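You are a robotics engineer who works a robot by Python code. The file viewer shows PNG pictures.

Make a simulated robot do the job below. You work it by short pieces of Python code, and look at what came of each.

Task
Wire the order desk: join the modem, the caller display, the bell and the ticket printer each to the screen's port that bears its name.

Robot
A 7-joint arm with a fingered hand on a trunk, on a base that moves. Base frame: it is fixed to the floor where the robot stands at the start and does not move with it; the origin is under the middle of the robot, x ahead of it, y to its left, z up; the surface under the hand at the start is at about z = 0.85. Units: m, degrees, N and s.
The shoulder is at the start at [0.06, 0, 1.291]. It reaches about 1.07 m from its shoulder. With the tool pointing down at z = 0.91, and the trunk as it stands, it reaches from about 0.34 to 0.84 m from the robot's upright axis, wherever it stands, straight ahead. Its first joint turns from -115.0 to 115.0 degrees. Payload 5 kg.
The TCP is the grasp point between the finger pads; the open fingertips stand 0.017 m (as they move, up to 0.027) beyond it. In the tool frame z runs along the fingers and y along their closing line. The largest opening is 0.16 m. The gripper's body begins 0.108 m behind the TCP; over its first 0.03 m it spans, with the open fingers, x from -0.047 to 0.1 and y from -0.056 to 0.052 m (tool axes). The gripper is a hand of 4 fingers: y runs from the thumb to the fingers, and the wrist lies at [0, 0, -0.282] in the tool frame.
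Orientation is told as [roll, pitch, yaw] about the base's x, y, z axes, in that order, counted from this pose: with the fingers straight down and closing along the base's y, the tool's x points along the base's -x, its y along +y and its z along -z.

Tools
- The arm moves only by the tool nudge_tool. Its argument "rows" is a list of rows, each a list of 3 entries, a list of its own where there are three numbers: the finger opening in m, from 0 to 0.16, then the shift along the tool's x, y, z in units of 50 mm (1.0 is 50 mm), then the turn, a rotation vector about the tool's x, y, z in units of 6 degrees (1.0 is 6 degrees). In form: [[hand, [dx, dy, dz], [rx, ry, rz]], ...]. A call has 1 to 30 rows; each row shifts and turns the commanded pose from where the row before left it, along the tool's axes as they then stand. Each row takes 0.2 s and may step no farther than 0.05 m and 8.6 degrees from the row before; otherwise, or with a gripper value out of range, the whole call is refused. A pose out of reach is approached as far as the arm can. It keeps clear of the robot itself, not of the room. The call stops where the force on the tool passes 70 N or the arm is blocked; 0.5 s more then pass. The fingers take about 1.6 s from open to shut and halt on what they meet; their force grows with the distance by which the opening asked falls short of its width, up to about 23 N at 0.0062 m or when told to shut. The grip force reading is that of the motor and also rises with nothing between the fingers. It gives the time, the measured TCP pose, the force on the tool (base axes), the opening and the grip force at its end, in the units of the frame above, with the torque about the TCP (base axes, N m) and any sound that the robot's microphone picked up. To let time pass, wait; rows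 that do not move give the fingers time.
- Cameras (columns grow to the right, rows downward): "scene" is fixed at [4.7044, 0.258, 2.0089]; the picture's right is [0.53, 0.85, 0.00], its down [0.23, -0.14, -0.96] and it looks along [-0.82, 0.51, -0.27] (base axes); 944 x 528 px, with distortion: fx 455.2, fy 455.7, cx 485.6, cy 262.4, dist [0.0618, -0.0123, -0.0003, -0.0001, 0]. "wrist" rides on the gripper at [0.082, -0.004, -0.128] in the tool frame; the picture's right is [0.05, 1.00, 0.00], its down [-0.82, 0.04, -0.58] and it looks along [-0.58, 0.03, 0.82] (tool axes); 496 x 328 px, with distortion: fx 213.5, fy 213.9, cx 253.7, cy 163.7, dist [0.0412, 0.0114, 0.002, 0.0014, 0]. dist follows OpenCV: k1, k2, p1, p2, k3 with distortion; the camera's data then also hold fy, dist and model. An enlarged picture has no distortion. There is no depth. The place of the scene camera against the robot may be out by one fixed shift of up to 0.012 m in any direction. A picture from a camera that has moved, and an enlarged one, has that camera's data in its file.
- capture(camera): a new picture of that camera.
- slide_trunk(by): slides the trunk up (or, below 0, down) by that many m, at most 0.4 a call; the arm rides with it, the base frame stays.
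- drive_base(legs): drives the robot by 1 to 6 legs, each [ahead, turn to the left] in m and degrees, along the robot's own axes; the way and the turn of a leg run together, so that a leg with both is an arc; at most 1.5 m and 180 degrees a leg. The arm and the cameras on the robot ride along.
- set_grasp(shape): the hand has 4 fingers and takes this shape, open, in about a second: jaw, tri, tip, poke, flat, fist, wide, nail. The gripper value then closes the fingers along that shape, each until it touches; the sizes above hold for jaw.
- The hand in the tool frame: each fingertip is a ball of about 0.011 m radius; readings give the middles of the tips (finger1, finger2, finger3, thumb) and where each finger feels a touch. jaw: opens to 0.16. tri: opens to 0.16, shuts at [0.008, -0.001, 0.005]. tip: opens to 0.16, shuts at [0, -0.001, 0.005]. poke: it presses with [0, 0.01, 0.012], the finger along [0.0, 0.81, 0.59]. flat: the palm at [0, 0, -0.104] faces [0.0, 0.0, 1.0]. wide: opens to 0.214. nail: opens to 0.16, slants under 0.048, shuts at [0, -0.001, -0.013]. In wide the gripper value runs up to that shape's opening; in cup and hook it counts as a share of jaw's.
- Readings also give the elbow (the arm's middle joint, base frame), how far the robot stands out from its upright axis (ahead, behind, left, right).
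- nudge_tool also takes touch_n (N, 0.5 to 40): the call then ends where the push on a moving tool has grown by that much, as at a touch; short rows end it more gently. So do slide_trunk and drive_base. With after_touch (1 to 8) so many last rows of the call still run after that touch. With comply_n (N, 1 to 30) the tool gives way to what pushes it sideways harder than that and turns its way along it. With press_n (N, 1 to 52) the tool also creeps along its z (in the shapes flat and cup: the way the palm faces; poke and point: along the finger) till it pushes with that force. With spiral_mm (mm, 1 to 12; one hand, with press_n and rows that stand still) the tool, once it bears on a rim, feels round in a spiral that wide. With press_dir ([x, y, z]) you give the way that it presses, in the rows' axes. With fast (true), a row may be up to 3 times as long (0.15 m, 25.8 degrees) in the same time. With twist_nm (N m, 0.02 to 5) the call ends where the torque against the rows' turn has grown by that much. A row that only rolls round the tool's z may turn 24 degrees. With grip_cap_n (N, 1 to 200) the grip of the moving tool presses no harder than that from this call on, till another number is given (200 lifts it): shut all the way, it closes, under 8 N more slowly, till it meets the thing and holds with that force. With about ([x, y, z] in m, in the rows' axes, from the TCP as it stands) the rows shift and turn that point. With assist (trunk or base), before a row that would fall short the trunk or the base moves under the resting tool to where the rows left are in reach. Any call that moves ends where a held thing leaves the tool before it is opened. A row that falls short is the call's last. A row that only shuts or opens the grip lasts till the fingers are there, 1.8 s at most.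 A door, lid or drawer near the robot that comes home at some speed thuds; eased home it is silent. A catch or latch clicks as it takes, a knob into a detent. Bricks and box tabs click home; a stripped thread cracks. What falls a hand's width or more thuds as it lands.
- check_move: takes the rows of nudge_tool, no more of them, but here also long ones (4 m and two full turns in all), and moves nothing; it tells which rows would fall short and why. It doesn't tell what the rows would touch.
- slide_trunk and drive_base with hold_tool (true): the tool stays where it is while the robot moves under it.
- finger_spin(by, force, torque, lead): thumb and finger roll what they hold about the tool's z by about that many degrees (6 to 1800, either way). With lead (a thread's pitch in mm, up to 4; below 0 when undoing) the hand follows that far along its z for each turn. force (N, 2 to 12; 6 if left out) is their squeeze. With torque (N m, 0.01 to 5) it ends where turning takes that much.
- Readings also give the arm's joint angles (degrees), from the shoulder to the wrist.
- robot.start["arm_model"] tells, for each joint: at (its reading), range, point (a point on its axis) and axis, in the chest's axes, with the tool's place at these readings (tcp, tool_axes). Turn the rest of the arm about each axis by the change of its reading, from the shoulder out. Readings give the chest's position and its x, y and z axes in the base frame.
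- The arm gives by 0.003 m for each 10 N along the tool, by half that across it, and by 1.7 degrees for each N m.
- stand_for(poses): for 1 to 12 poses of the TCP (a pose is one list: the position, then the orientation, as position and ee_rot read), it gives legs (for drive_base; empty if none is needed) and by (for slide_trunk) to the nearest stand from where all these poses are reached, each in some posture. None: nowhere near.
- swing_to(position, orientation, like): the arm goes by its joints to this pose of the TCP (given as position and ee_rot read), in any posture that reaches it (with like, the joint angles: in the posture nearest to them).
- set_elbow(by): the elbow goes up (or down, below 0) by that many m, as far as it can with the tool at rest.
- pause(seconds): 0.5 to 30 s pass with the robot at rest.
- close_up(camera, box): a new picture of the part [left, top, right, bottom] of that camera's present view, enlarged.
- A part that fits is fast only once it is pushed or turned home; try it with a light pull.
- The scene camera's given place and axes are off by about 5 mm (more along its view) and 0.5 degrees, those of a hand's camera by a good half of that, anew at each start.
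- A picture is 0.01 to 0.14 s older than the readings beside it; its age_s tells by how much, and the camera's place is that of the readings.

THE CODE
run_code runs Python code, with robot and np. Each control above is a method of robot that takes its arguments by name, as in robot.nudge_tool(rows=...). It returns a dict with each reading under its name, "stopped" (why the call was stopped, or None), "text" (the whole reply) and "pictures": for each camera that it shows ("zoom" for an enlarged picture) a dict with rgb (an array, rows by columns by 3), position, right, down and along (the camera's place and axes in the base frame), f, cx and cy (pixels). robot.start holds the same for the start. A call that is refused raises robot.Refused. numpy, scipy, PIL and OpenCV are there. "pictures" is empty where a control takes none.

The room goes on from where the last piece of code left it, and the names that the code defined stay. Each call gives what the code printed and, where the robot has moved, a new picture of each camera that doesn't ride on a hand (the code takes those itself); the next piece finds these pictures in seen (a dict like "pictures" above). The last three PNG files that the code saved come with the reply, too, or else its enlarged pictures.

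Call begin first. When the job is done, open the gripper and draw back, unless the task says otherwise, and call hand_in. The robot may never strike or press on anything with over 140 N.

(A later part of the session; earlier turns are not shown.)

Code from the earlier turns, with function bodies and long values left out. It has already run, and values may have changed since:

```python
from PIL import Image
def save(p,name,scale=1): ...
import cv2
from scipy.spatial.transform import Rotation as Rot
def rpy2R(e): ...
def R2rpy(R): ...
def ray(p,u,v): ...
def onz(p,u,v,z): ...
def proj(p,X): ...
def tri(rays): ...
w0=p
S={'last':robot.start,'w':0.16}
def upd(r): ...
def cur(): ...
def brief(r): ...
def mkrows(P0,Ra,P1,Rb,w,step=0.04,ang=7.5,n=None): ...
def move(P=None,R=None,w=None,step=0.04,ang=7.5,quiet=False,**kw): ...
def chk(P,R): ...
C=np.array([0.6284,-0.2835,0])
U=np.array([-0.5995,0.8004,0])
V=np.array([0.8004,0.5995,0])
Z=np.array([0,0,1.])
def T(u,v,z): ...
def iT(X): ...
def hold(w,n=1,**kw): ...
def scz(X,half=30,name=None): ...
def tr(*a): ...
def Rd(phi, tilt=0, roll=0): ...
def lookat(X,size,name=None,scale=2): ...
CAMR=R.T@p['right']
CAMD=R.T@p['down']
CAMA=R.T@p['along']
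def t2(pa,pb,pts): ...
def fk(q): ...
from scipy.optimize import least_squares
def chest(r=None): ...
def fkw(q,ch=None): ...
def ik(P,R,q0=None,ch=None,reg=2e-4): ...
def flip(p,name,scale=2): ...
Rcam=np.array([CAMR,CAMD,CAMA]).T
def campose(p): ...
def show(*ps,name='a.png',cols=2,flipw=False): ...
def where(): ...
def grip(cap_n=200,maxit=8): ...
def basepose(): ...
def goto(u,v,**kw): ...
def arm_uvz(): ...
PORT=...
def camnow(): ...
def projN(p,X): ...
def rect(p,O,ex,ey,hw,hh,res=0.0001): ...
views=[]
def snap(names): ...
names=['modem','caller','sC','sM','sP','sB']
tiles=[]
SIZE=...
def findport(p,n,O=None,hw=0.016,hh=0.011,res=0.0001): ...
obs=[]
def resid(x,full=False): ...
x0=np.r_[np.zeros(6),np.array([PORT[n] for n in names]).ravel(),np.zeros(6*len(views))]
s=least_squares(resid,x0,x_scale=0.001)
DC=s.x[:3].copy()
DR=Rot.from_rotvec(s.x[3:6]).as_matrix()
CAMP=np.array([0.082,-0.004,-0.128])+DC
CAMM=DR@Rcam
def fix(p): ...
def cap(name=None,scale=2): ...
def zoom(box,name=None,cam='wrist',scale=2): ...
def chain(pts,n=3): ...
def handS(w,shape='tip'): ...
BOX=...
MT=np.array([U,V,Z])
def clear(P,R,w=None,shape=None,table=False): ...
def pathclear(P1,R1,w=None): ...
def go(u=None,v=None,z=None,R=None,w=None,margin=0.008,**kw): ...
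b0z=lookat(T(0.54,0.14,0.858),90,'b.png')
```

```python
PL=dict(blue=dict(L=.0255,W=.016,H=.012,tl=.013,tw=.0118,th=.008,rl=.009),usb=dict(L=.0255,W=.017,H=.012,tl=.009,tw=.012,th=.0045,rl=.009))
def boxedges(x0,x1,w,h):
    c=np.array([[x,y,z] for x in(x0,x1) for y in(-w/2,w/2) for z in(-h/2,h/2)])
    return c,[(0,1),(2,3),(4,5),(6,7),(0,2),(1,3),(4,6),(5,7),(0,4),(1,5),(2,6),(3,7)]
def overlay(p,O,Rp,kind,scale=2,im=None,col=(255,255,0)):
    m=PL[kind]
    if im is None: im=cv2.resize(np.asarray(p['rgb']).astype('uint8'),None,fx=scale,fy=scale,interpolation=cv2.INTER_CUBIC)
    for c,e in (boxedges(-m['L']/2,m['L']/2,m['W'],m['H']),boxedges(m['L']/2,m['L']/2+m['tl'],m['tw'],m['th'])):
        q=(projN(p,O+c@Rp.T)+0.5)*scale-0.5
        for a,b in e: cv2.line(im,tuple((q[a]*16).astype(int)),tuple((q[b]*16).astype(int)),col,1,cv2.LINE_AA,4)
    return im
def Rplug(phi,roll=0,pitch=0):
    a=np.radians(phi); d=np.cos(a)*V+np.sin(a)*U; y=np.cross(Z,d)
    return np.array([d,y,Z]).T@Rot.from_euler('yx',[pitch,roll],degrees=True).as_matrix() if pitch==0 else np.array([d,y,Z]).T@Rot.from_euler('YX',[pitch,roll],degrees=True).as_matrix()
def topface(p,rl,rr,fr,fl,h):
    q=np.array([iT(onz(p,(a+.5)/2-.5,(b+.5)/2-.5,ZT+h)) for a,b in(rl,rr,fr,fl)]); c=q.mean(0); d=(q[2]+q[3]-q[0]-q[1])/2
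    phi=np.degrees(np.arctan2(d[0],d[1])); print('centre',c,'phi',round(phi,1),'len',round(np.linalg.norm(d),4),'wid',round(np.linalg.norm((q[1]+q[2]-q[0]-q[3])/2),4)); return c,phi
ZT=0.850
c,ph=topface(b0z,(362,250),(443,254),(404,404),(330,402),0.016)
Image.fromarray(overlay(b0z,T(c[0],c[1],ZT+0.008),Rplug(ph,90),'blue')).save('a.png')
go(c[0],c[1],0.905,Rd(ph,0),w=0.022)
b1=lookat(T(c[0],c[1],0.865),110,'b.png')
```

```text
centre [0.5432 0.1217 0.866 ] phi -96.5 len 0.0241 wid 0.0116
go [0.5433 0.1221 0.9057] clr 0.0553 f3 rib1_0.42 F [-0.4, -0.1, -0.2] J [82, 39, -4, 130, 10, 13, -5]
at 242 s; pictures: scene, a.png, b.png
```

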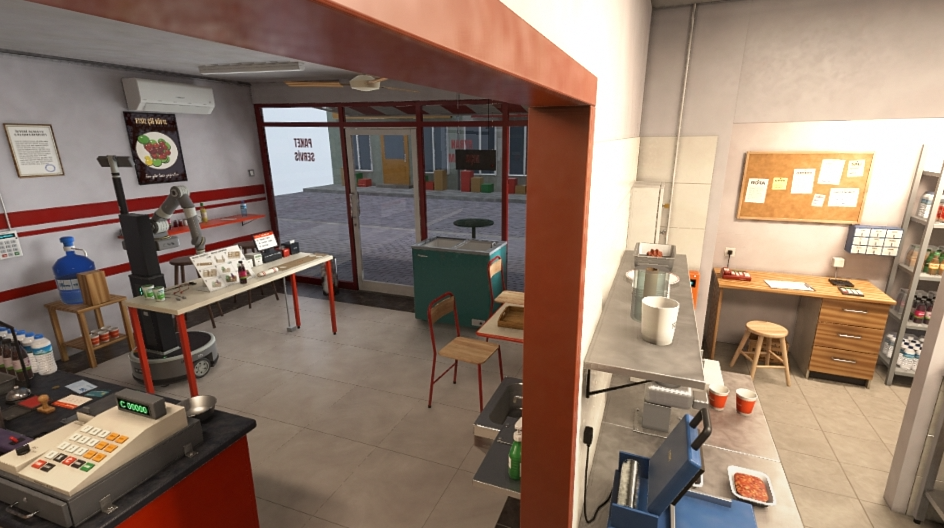

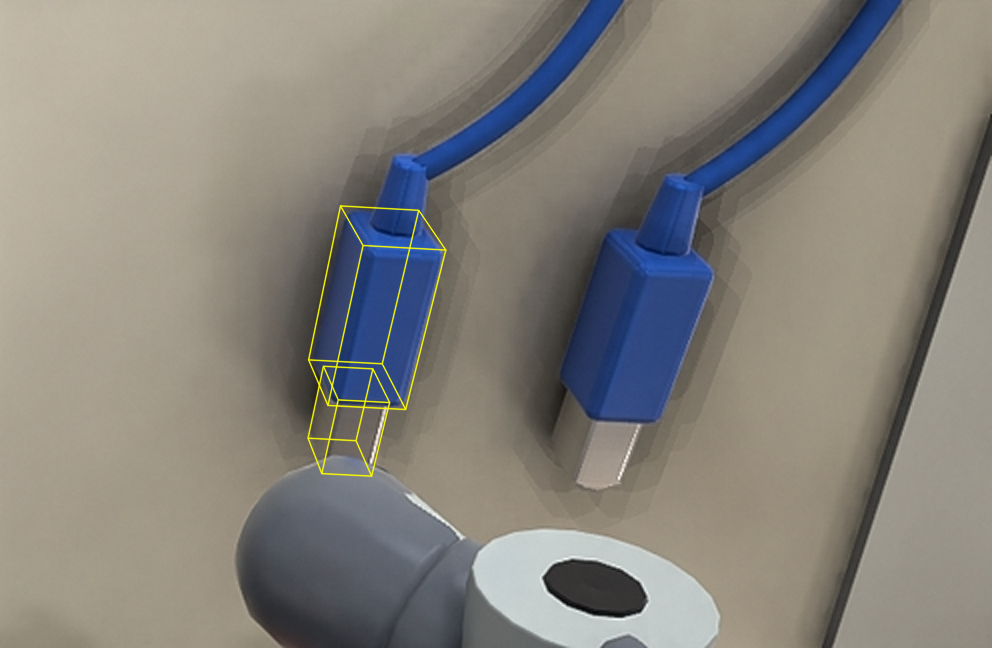

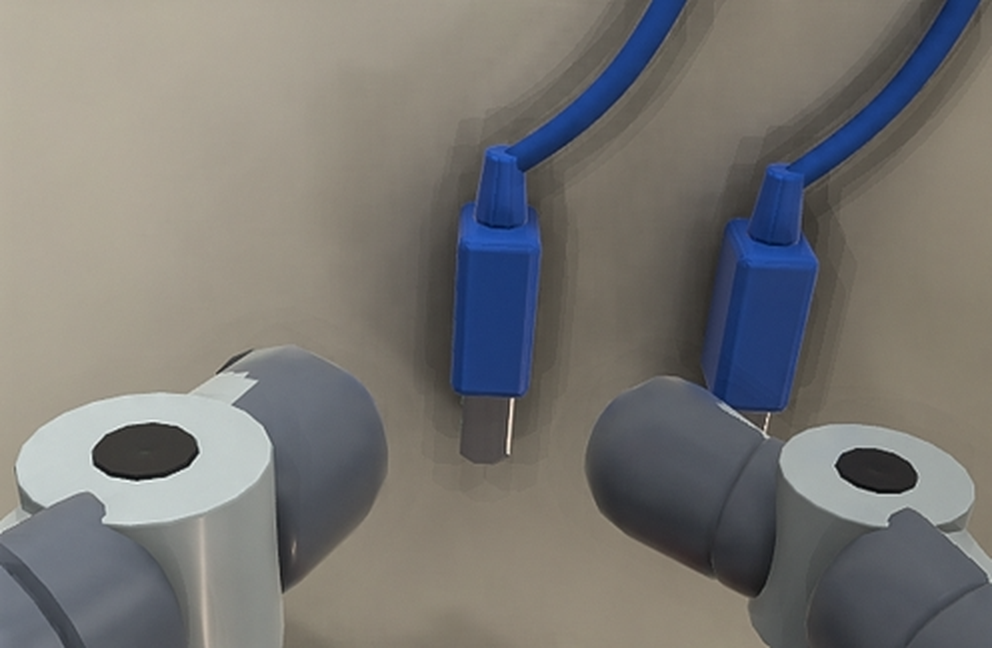

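```python
hold(0.018,2)
go(z=0.876,step=0.01)
r=go(z=0.862,step=0.002,touch_n=2.5); print(r.get('touch'),r['fingertips'])
r=upd(robot.pause(seconds=0.5)); print(r['mean force'],iT(cur()[0]))
b2=lookat(cur()[0]-[0,0,0.005],110)
r=grip(200)
b3=lookat(cur()[0]-[0,0,0.005],110)
go(z=0.89,step=0.006); r=upd(robot.pause(seconds=0.5)); print(r['mean force'],r['width'],r['gripper_force'],r.get('touch'))
b4=lookat(cur()[0]-[0,0,0.005],110)
show(b2,b3,b4,cap())
```

```text
go [0.5433 0.1246 0.8742] clr 0.0552 f3 rib1_0.42 F [-0.5, -0.5, -0.3] J [83, 44, -3, 128, 12, 9, -4]  
go [0.543  0.1237 0.8718] clr 0.0553 f3 rib0_0.42 F [-0.4, 0.4, -0.5] J [83, 45, -2, 128, 12, 8, -4] STOP stopped in row 4: the force on the tool changed by as much as was aske SHORT 0.0098 0.1
None [[0.0302, 0.1228, -0.0138], [0.0002, 0.0202, 0.0057], [-0.03, 0.1224, -0.0122], [-0.0002, -0.0219, 0.0048]]
[0.24, 0.11, 0.23] [0.5435 0.123  0.8716]
grip 0.0081 23.1 [[0.0291, 0.1043, 0.0013], [-0.0003, 0.0127, 0.006], [-0.03, 0.0943, 0.0039], [-0.0003, -0.015, 0.0038]] [None, [-0.0006, 0.006, 0.0045], None, [0.0003, -0.0056, 0.0042]]
go [0.5429 0.1233 0.8897] clr 0.0555 f3 rib1_0.42 F [-0.3, -0.1, -0.4] J [83, 42, -3, 129, 11, 10, -5]  
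[-0.15, 0.1, -0.18] 0.0081 22.9 [None, [0.0001, 0.0066, 0.0043], None, [-0.0007, -0.006, 0.0032]]
at 252 s; pictures: scene, a.png
```

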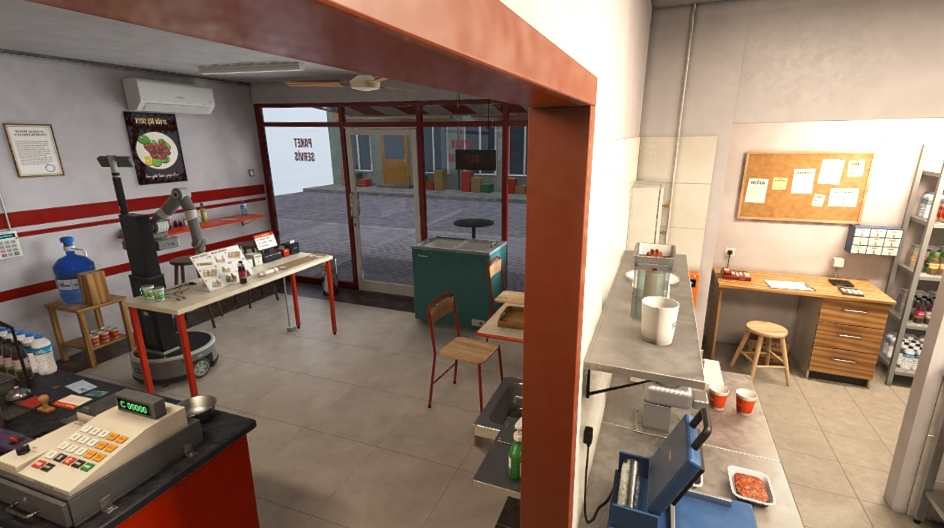

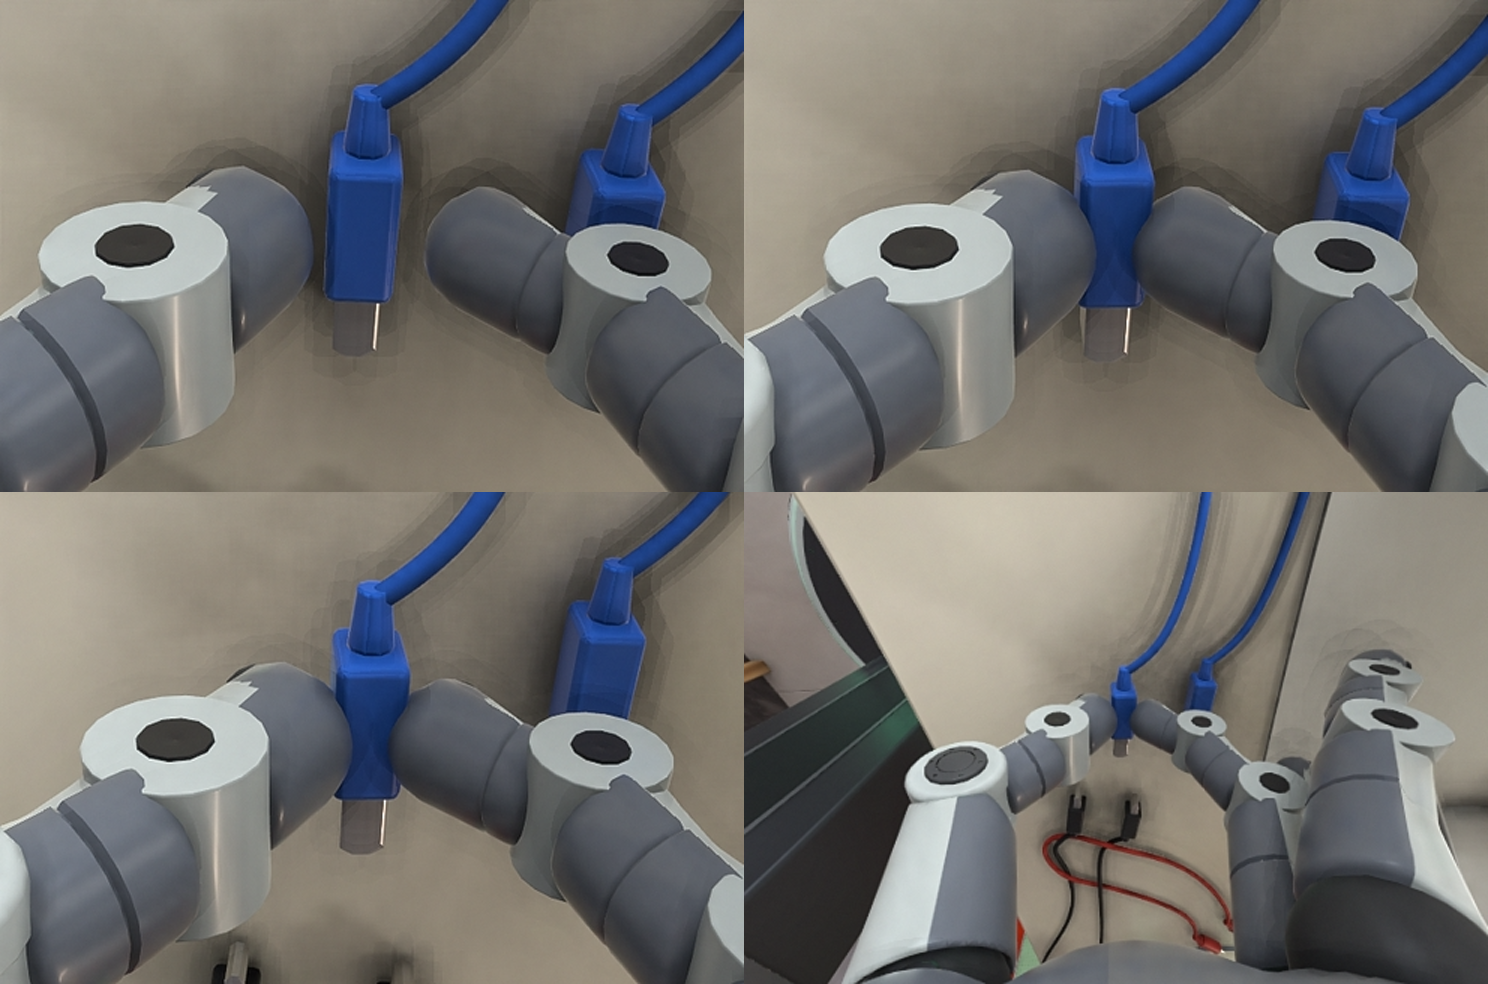

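```python
print(S['last']['fingertips'])
for gcap in [18,14,10,7,12,200]:
    r=hold(0.0,6,grip_cap_n=gcap); print(gcap,r['width'],r['gripper_force'],r['fingertips'])
lookat(cur()[0]-[0,0,0.005],110,'a.png')
```

```text
[[0.0291, 0.1043, 0.0013], [-0.0003, 0.0127, 0.006], [-0.03, 0.0943, 0.0039], [-0.0003, -0.015, 0.0038]]
18 0.0078 17.5 [[0.0295, 0.1056, 0.0013], [0.0, 0.0144, 0.0069], [-0.03, 0.0943, 0.0039], [-0.0003, -0.015, 0.0038]]
14 0.0076 14.2 [[0.0295, 0.1056, 0.0013], [0.0, 0.0144, 0.0069], [-0.03, 0.0943, 0.0039], [0.0, -0.0156, 0.0037]]
10 0.008 10.5 [[0.0295, 0.1056, 0.0013], [0.0, 0.0144, 0.0069], [-0.03, 0.0943, 0.0039], [0.0, -0.0156, 0.0037]]
7 0.0071 7.0 [[0.0295, 0.1056, 0.0013], [0.0004, 0.0145, 0.0067], [-0.03, 0.0943, 0.0039], [0.0, -0.0156, 0.0037]]
12 0.0074 12.0 [[0.0298, 0.1057, -0.0005], [-0.0003, 0.0145, 0.0059], [-0.03, 0.0943, 0.0039], [0.0001, -0.0151, 0.0038]]
200 0.0073 23.2 [[0.0296, 0.1063, -0.0005], [-0.0003, 0.0145, 0.0059], [-0.0304, 0.0955, 0.0041], [0.0001, -0.0144, 0.0042]]
at 260 s; pictures: scene, a.png
```

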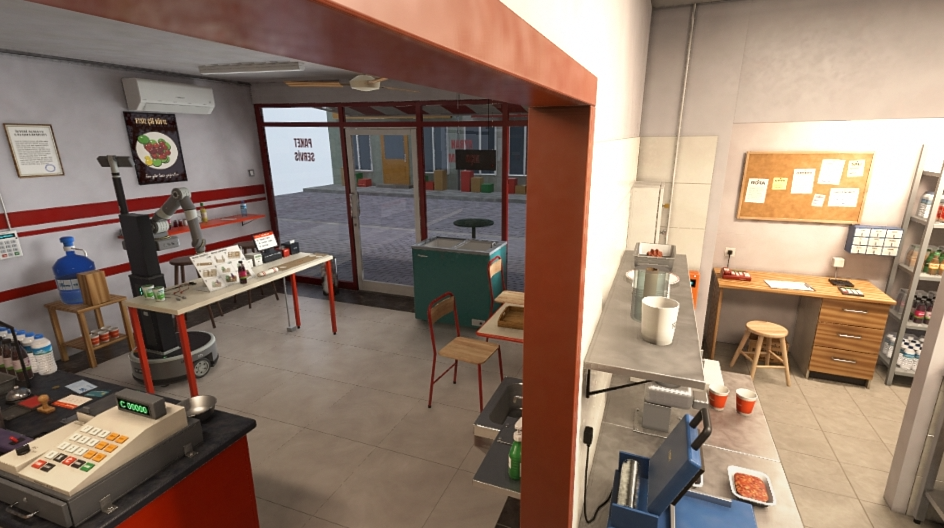

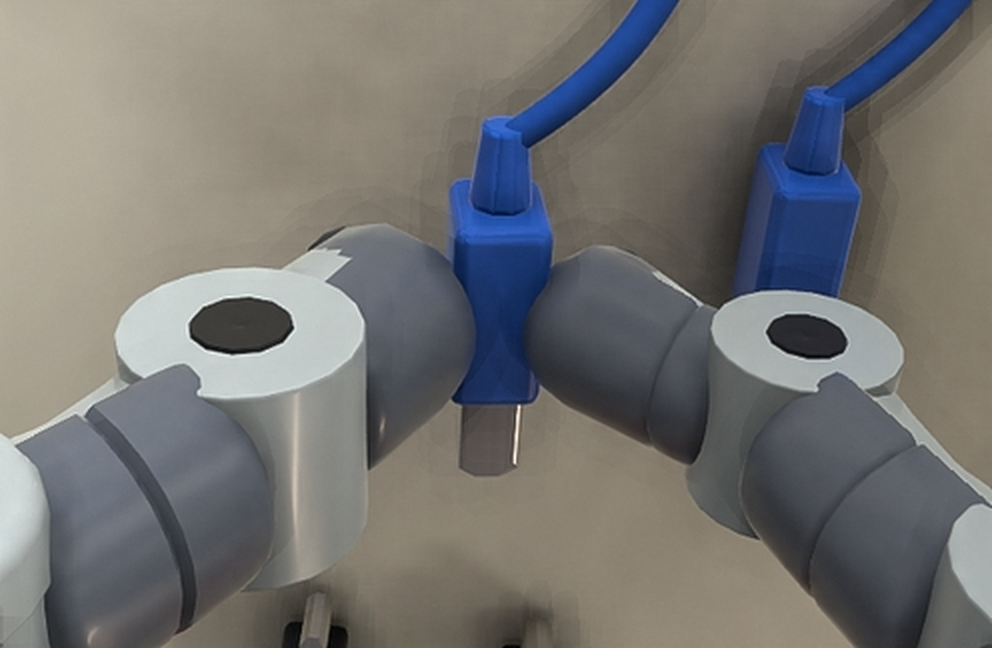

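```python
go(z=0.875,step=0.005)
for ww in [0.004,0.0075,0.0115,0.015,0.019,0.024,0.015,0.010,0.005]:
    r=hold(ww,6); print(ww,r['width'],r['gripper_force'],r['fingertips'],r['contact_force'])
    if ww==0.0115: pass
lookat(cur()[0]-[0,0,0.005],110,'a.png')
```

```text
go [0.5439 0.1229 0.8751] clr 0.0548 f3 rib1_0.42 F [0.7, -0.5, 0.6] J [83, 44, -3, 129, 12, 9, -4]  
0.004 0.0074 12.6 [[0.0296, 0.1063, -0.0005], [0.0007, 0.0153, 0.0065], [-0.0304, 0.0955, 0.0041], [0.0, -0.0153, 0.0036]] [-0.6, 0.1, -0.4]
0.0075 0.0081 0.1 [[0.0296, 0.1063, -0.0005], [-0.0007, 0.0164, 0.0075], [-0.0303, 0.0963, 0.0029], [0.0001, -0.0169, 0.0042]] [0.2, 0.9, 0.7]
0.0115 0.0126 0.1 [[0.0296, 0.1063, -0.0005], [-0.0007, 0.0161, 0.0064], [-0.0303, 0.0963, 0.0029], [0.0004, -0.0169, 0.0035]] [0.5, 0.1, -0.2]
0.015 0.0147 0.1 [[0.0298, 0.1212, -0.0112], [-0.0005, 0.0179, 0.0059], [-0.0301, 0.124, -0.0147], [-0.0004, -0.0209, 0.0046]] [-0.3, 0.1, -0.2]
0.019 0.0182 0.1 [[0.0297, 0.1206, -0.0122], [-0.0003, 0.0201, 0.0067], [-0.0301, 0.124, -0.0147], [0.0002, -0.0222, 0.0036]] [-0.4, 0.4, 0.4]
0.024 0.0238 0.0 [[0.0299, 0.1218, -0.0131], [0.0, 0.024, 0.0055], [-0.0301, 0.124, -0.0147], [-0.0003, -0.025, 0.0035]] [-0.5, 0.2, 0.0]
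0.015 0.016 0.0 [[0.0296, 0.1232, -0.0129], [0.0, 0.0186, 0.006], [-0.0308, 0.1229, -0.0133], [0.0002, -0.0216, 0.0046]] [0.0, 0.3, 0.1]
0.01 0.0088 0.6 [[0.0302, 0.1159, -0.0081], [-0.0002, 0.0126, 0.0064], [-0.0292, 0.1153, -0.008], [-0.0004, -0.0161, 0.005]] [-0.3, -0.3, 1.8]
0.005 0.0089 5.2 [[0.0298, 0.1153, -0.0071], [0.0, 0.0109, 0.0052], [-0.0294, 0.1141, -0.0054], [-0.0004, -0.0162, 0.003]] [0.1, -0.1, 1.1]
at 276 s; pictures: scene, a.png
```

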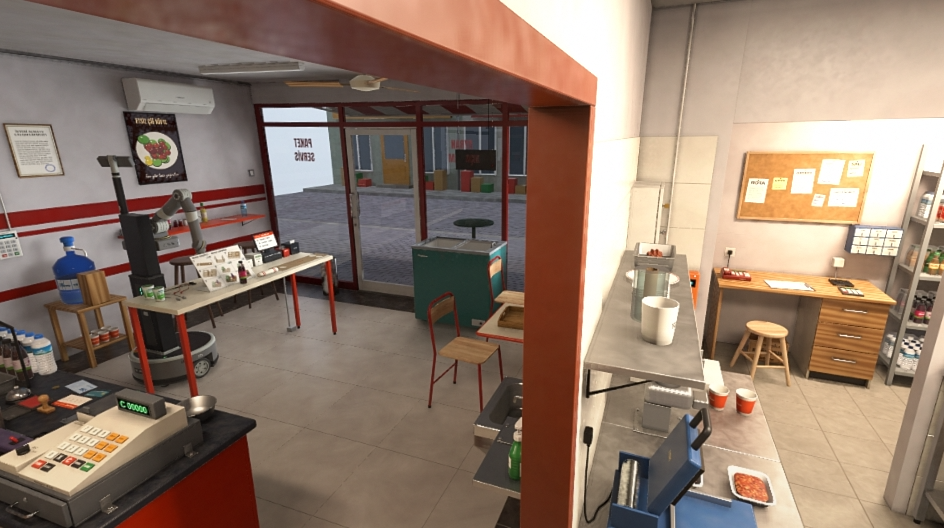

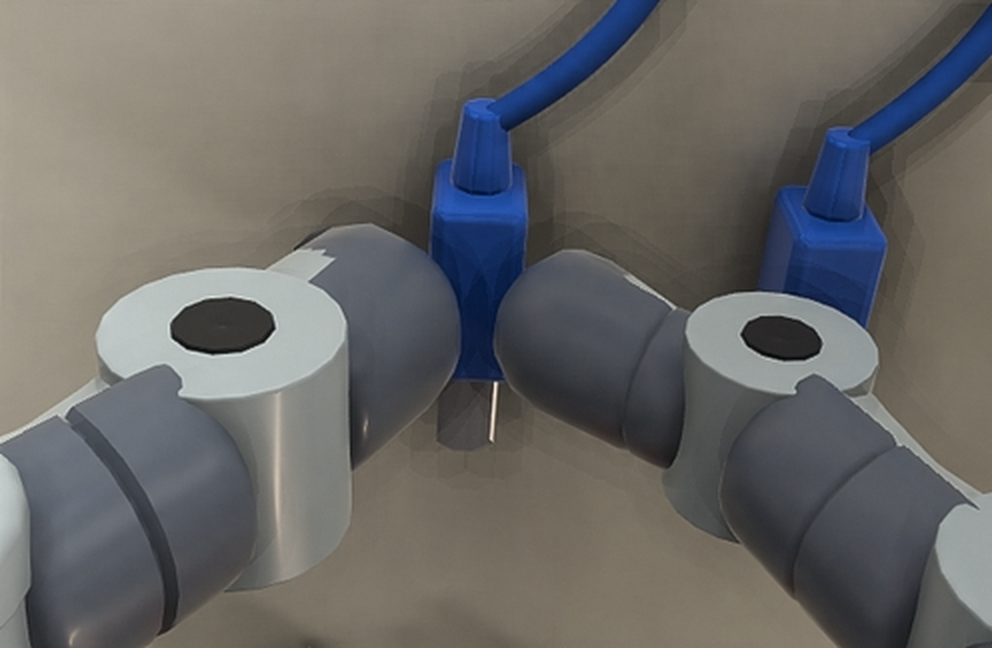

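```python
hold(0.018,4)
r=go(z=0.866,step=0.001,touch_n=3); print(r.get('touch'),r['fingertips'])
r=upd(robot.pause(seconds=0.5)); print(r['mean force'],iT(cur()[0]),r.get('touch'))
for ww in [0.014,0.010,0.006]:
    r=hold(ww,4); print(ww,r['width'],r['gripper_force'],r['fingertips'],r['contact_force'])
r=hold(0.002,4); print(r['width'],r['gripper_force'],r['fingertips'],r['contact_force'])
b3=lookat(cur()[0]-[0,0,0.005],110)
go(z=0.91,step=0.01)
go(0.60,0.09,1.0,step=0.02)
show(b3,cap()); scz(T(0.7,0.1,0.95),30,'b.png')
```

```text
go [0.5436 0.1221 0.8704] clr 0.0549 f3 rib0_0.42 F [0.8, -0.1, 0.4] J [84, 45, -2, 128, 12, 8, -4] STOP stopped in row 9: the force on the tool changed by as much as was aske 
[None, None, None, [-0.0007, -0.0241, 0.0184]] [[0.0303, 0.1252, -0.0151], [0.0002, 0.0198, 0.0065], [-0.0295, 0.125, -0.0149], [-0.0008, -0.0206, 0.0041]]
[-0.21, 0.18, 0.59] [0.5436 0.1221 0.8704] [None, None, None, [-0.0019, -0.0244, 0.019]]
0.014 0.0143 0.0 [[0.0303, 0.1252, -0.0151], [0.0006, 0.0185, 0.0068], [-0.0295, 0.125, -0.0149], [-0.0006, -0.0199, 0.004]] [0.1, -0.6, 0.3]
0.01 0.0117 7.9 [[0.0297, 0.1018, 0.0022], [0.0002, 0.0131, 0.0045], [-0.03, 0.1038, 0.0011], [-0.0006, -0.0173, 0.0028]] [-0.3, 0.1, -0.7]
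0.006 0.0109 19.4 [[0.0298, 0.096, 0.0039], [0.0002, 0.0131, 0.0045], [-0.0301, 0.0954, 0.0043], [-0.0006, -0.0159, 0.0026]] [-0.4, -0.5, -0.1]
0.0107 22.8 [[0.0305, 0.0948, 0.0039], [0.0002, 0.0131, 0.0045], [-0.0301, 0.0954, 0.0043], [-0.0006, -0.0159, 0.0026]] [-0.9, 0.3, 0.0]
go [0.5427 0.1215 0.9093] clr 0.0556 f3 rib1_0.42 F [-0.7, -0.4, 0.1] J [82, 39, -4, 130, 10, 13, -5]  
go [0.599  0.0903 0.9981] clr 0.0527 f1 sign6 F [0.8, -0.5, 0.0] J [66, 23, -11, 136, 6, 25, 3]
at 289 s; pictures: scene, a.png, b.png
```

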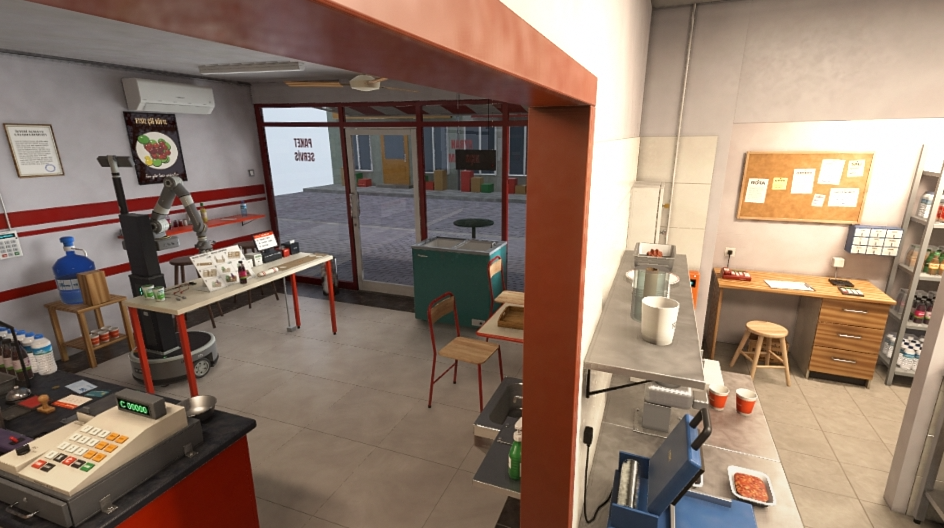

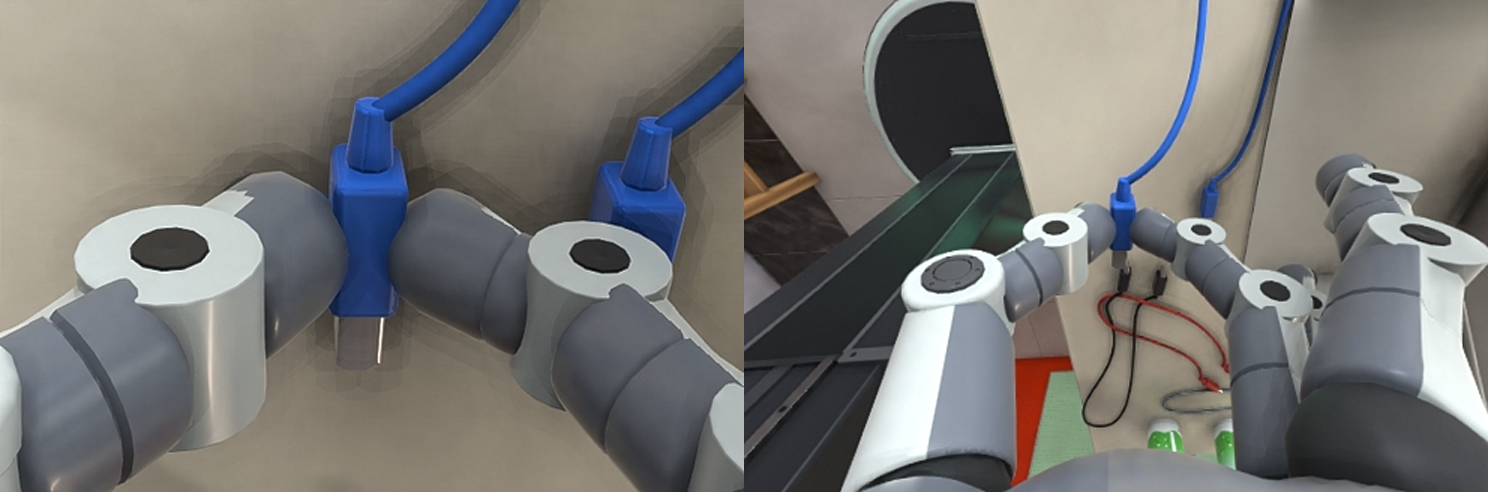

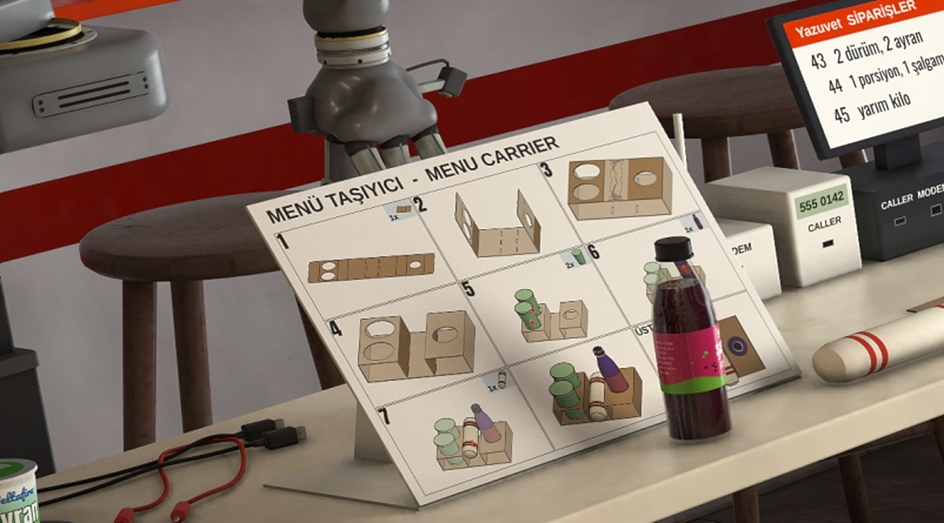

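```python
go(0.72,0.09,1.08,step=0.025)
go(0.86,0.14,1.12,Rd(-130,0),step=0.025)
r=goto(0.70,-0.262,hold_tool=True)
go(0.95,0.26,1.10,Rd(-180,0),step=0.025)
r=goto(0.95,-0.262,hold_tool=True)
go(1.12,0.27,1.08,step=0.02)
cap('a.png'); scz(T(1.0,0.25,0.95),30,'b.png'); print(S['last']['width'])
```

```text
go [0.7213 0.0884 1.0833] clr 0.0223 f1 sign7 F [-0.2, 1.2, 0.2] J [46, 16, -14, 127, -5, 44, 20]  
Traceback (most recent call last):
  File "code39", line 3, in <module>
    go(0.86,0.14,1.12,Rd(-130,0),step=0.025)
    ~~^^^^^^^^^^^^^^^^^^^^^^^^^^^^^^^^^^^^^^
  File "code33", line 60, in go
    if c[0]<margin: raise Exception('too close %s'%(c,))
                    ^^^^^^^^^^^^^^^^^^^^^^^^^^^^^^^^^^^^
Exception: too close (np.float64(-0.0053), 'f1', 'sign7')
at 290 s; pictures: scene
```

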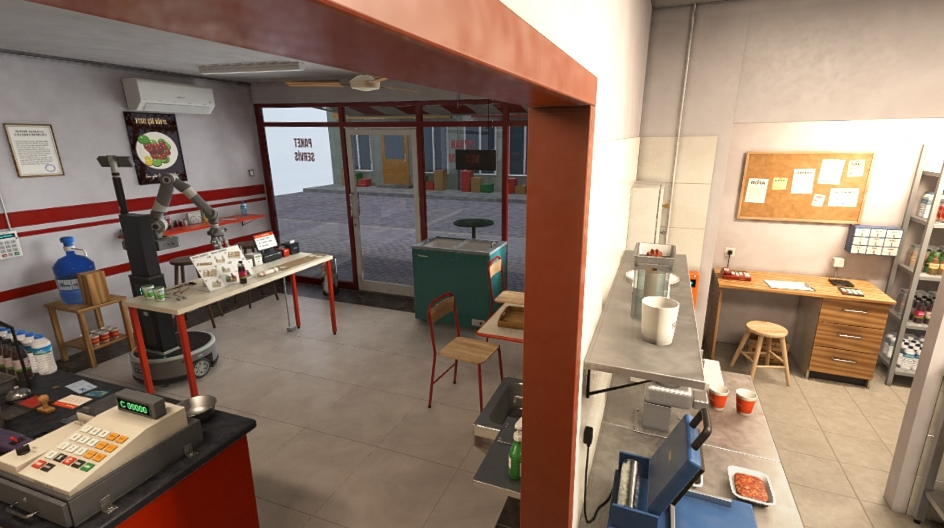

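```python
go(0.76,0.09,1.17,step=0.025)
go(0.86,0.16,1.17,Rd(-130,0),step=0.025)
r=goto(0.70,-0.262,hold_tool=True)
go(0.96,0.26,1.15,Rd(-180,0),step=0.025)
r=goto(0.95,-0.262,hold_tool=True)
go(1.12,0.27,1.10,step=0.02)
cap('a.png'); scz(T(1.0,0.25,0.95),30,'b.png'); print(S['last']['width'])
```

```text
go [0.7599 0.0916 1.1691] clr 0.0236 f1 sign7 F [-0.3, 0.6, -0.7] J [42, 10, -14, 120, -13, 60, 22]  
go [0.8608 0.1606 1.1704] clr 0.0547 f1 sign7 F [0.4, 0.1, -0.3] J [38, 25, -17, 98, -11, 68, 54]  
legs [[0.246, 0.0]] None
TCP uvz [0.8594 0.1614 1.1708] robot uv [ 0.7031 -0.2669] hd 126.7
go [0.9582 0.2607 1.1498] clr 0.0465 f3 sign7 F [0.6, -0.1, -0.2] J [45, 31, -32, 96, -1, 68, 78]  
legs [[0.0, -1.002], [0.247, 0.0], [0.0, 1.135]] None
TCP uvz [0.9597 0.2607 1.15  ] robot uv [ 0.9444 -0.2581] hd 126.6
go [1.1186 0.2703 1.0994] clr 0.0661 f1 sign7 F [0.1, 0.0, 0.2] J [52, 33, -33, 103, 6, 60, 69]  
0.0107
at 311 s; pictures: scene, a.png, b.png
```

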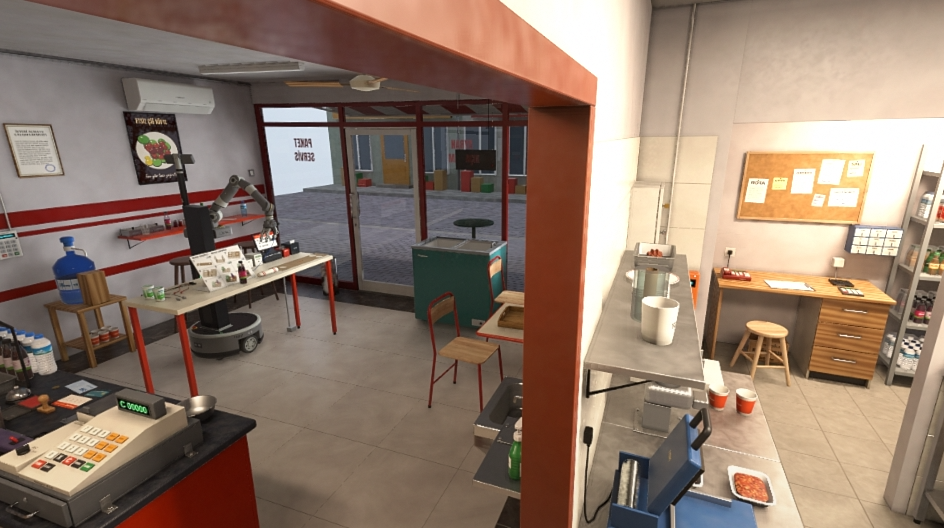

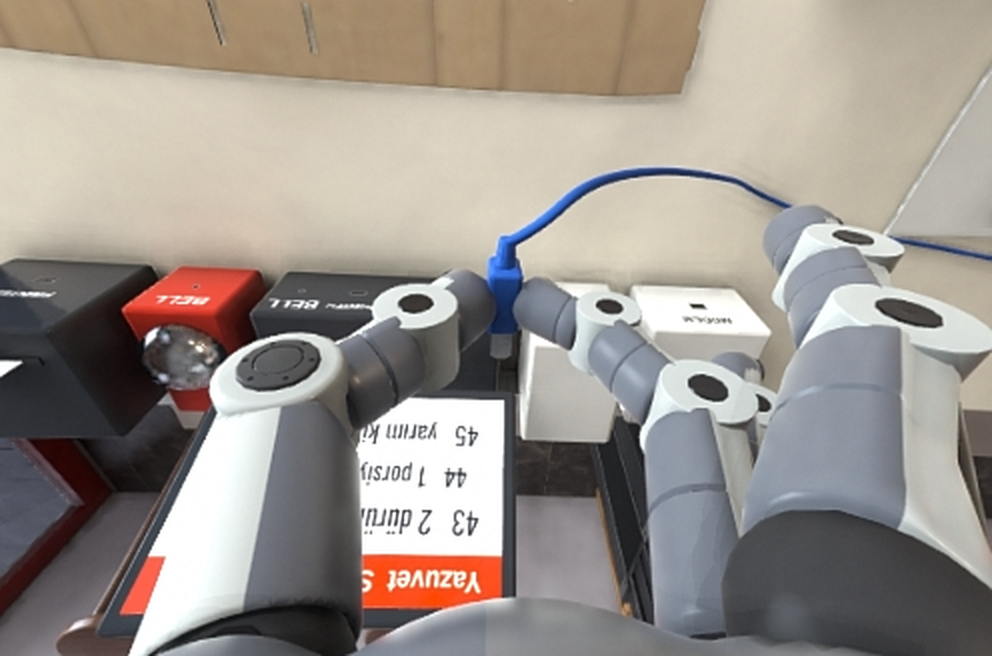

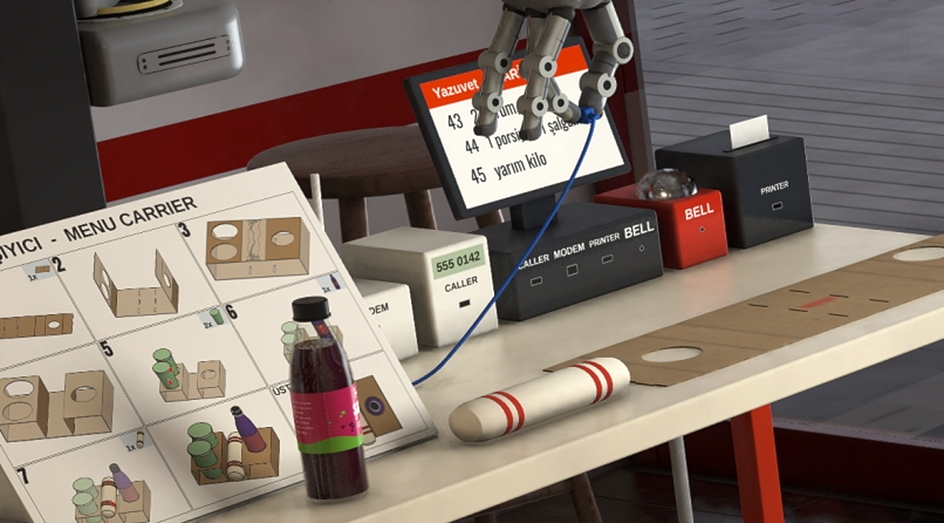

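```python
go(1.35,0.27,1.03,step=0.02)
go(1.53,0.265,0.95,step=0.02)
cap('a.png'); scz(T(1.15,0.25,0.92),30,'b.png')
```

```text
go [1.3478 0.2703 1.032 ] clr 0.1201 f3 scr1 F [0.5, 0.1, 0.4] J [38, 49, -29, 84, 10, 63, 89]  
go [1.5325 0.265  0.9494] clr 0.0755 f3 bell F [-0.8, -0.3, -0.3] J [34, 73, -27, 48, 7, 76, 103]
at 317 s; pictures: scene, a.png, b.png
```

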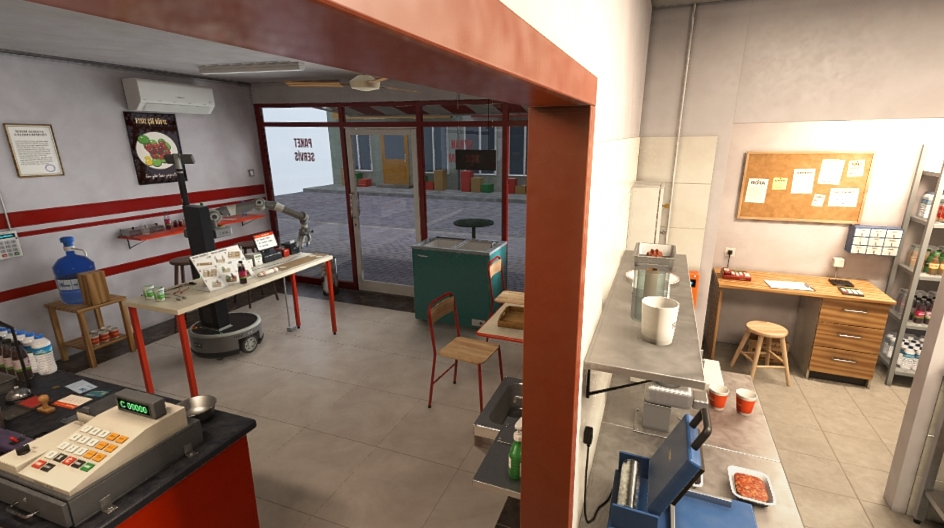

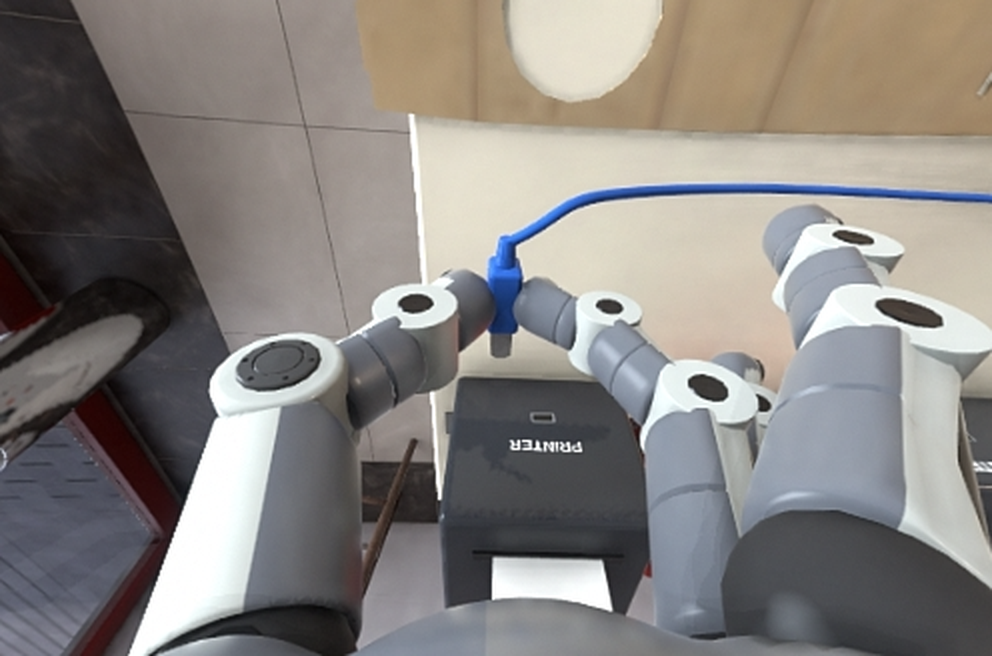

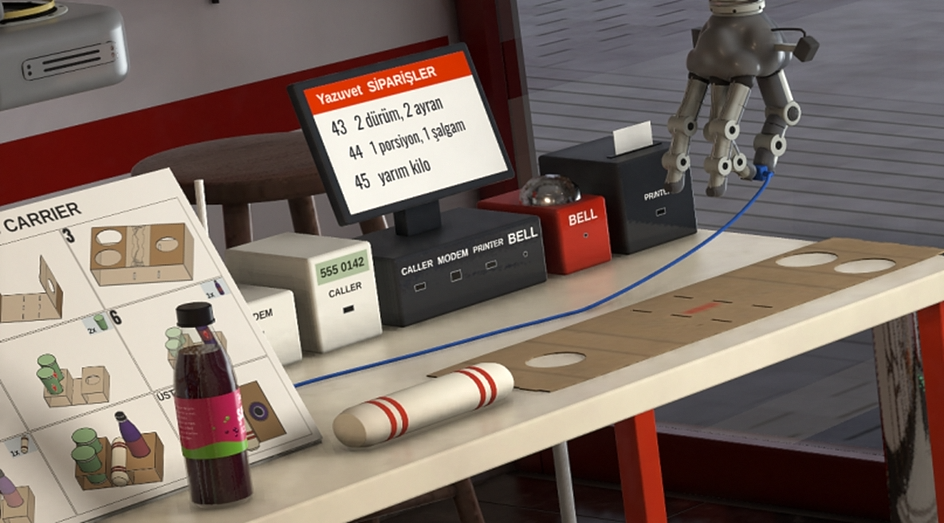

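```python
go(1.42,0.235,0.92,step=0.02)
go(1.32,0.235,0.885,step=0.02)
r=go(z=0.866,step=0.002,touch_n=2.5); print(r.get('touch'))
b3=lookat(cur()[0]-[0,0,0.005],110)
hold(0.014,3); hold(0.03,3)
b4=lookat(cur()[0]-[0,0,0.005],110)
show(b3,b4,cap(),scz(T(1.15,0.25,0.92),30))
```

```text
go [1.4203 0.2338 0.9186] clr 0.0449 f3 bell F [-0.4, 0.0, -0.1] J [34, 61, -25, 79, 16, 54, 97]  
go [1.3214 0.2372 0.8861] clr 0.0443 f3 bell F [-0.1, -0.5, -0.4] J [42, 58, -21, 92, 20, 42, 90]  
go [1.3215 0.2355 0.8687] clr 0.046 f3 sbase F [-0.7, 0.9, 0.9] J [42, 60, -20, 91, 21, 41, 90] STOP stopped in row 11: the force on the tool changed by as much as was ask 
[None, [0.0001, 0.0062, 0.0037], None, [0.0, -0.0062, 0.0043]]
at 326 s; pictures: scene, a.png
```

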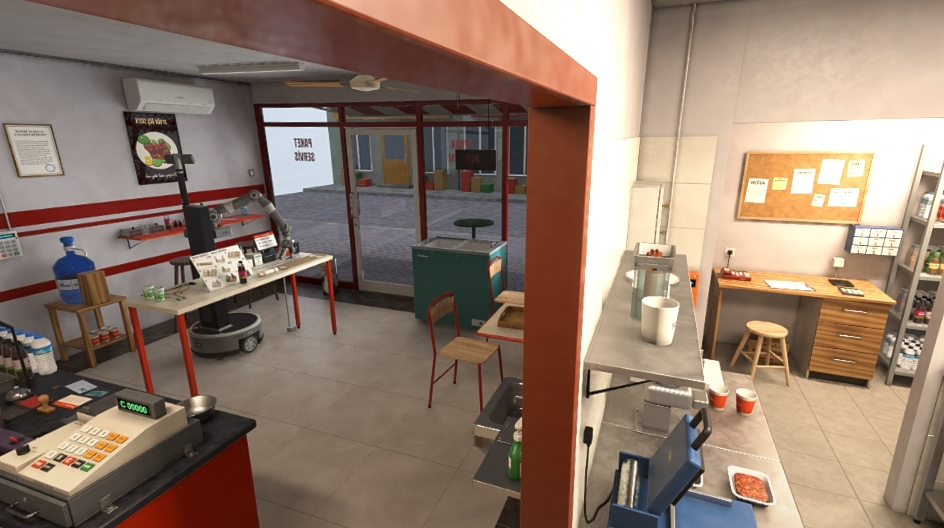

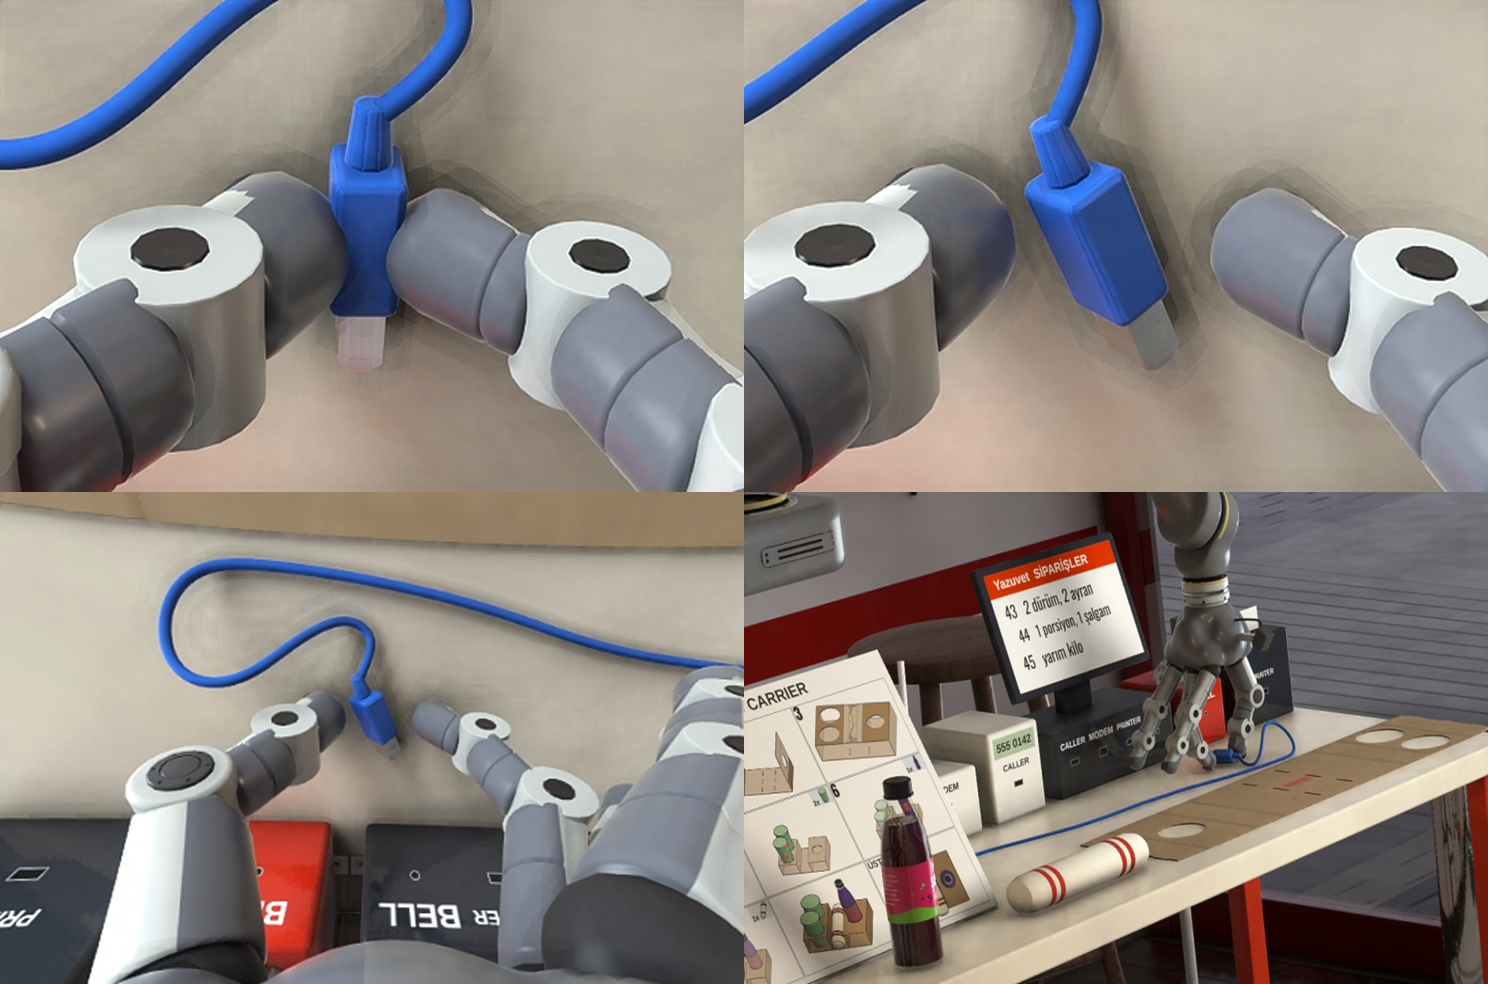

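```python
hold(0.05,2)
go(z=0.905,step=0.01)
q1=lookat(T(1.32,0.235,0.86),70,'a.png')
go(1.29,0.225,0.915,Rd(-160,0))
q2=lookat(T(1.32,0.235,0.86),70,'b.png')
```

```text
go [1.3204 0.2353 0.9052] clr 0.0444 f3 sbase F [0.6, -0.7, -0.2] J [41, 56, -22, 93, 20, 44, 89]  
go [1.2908 0.2258 0.9147] clr 0.0352 thumb bell F [0.8, -0.6, -0.1] J [46, 52, -18, 98, 14, 40, 72]
at 330 s; pictures: scene, a.png, b.png
```

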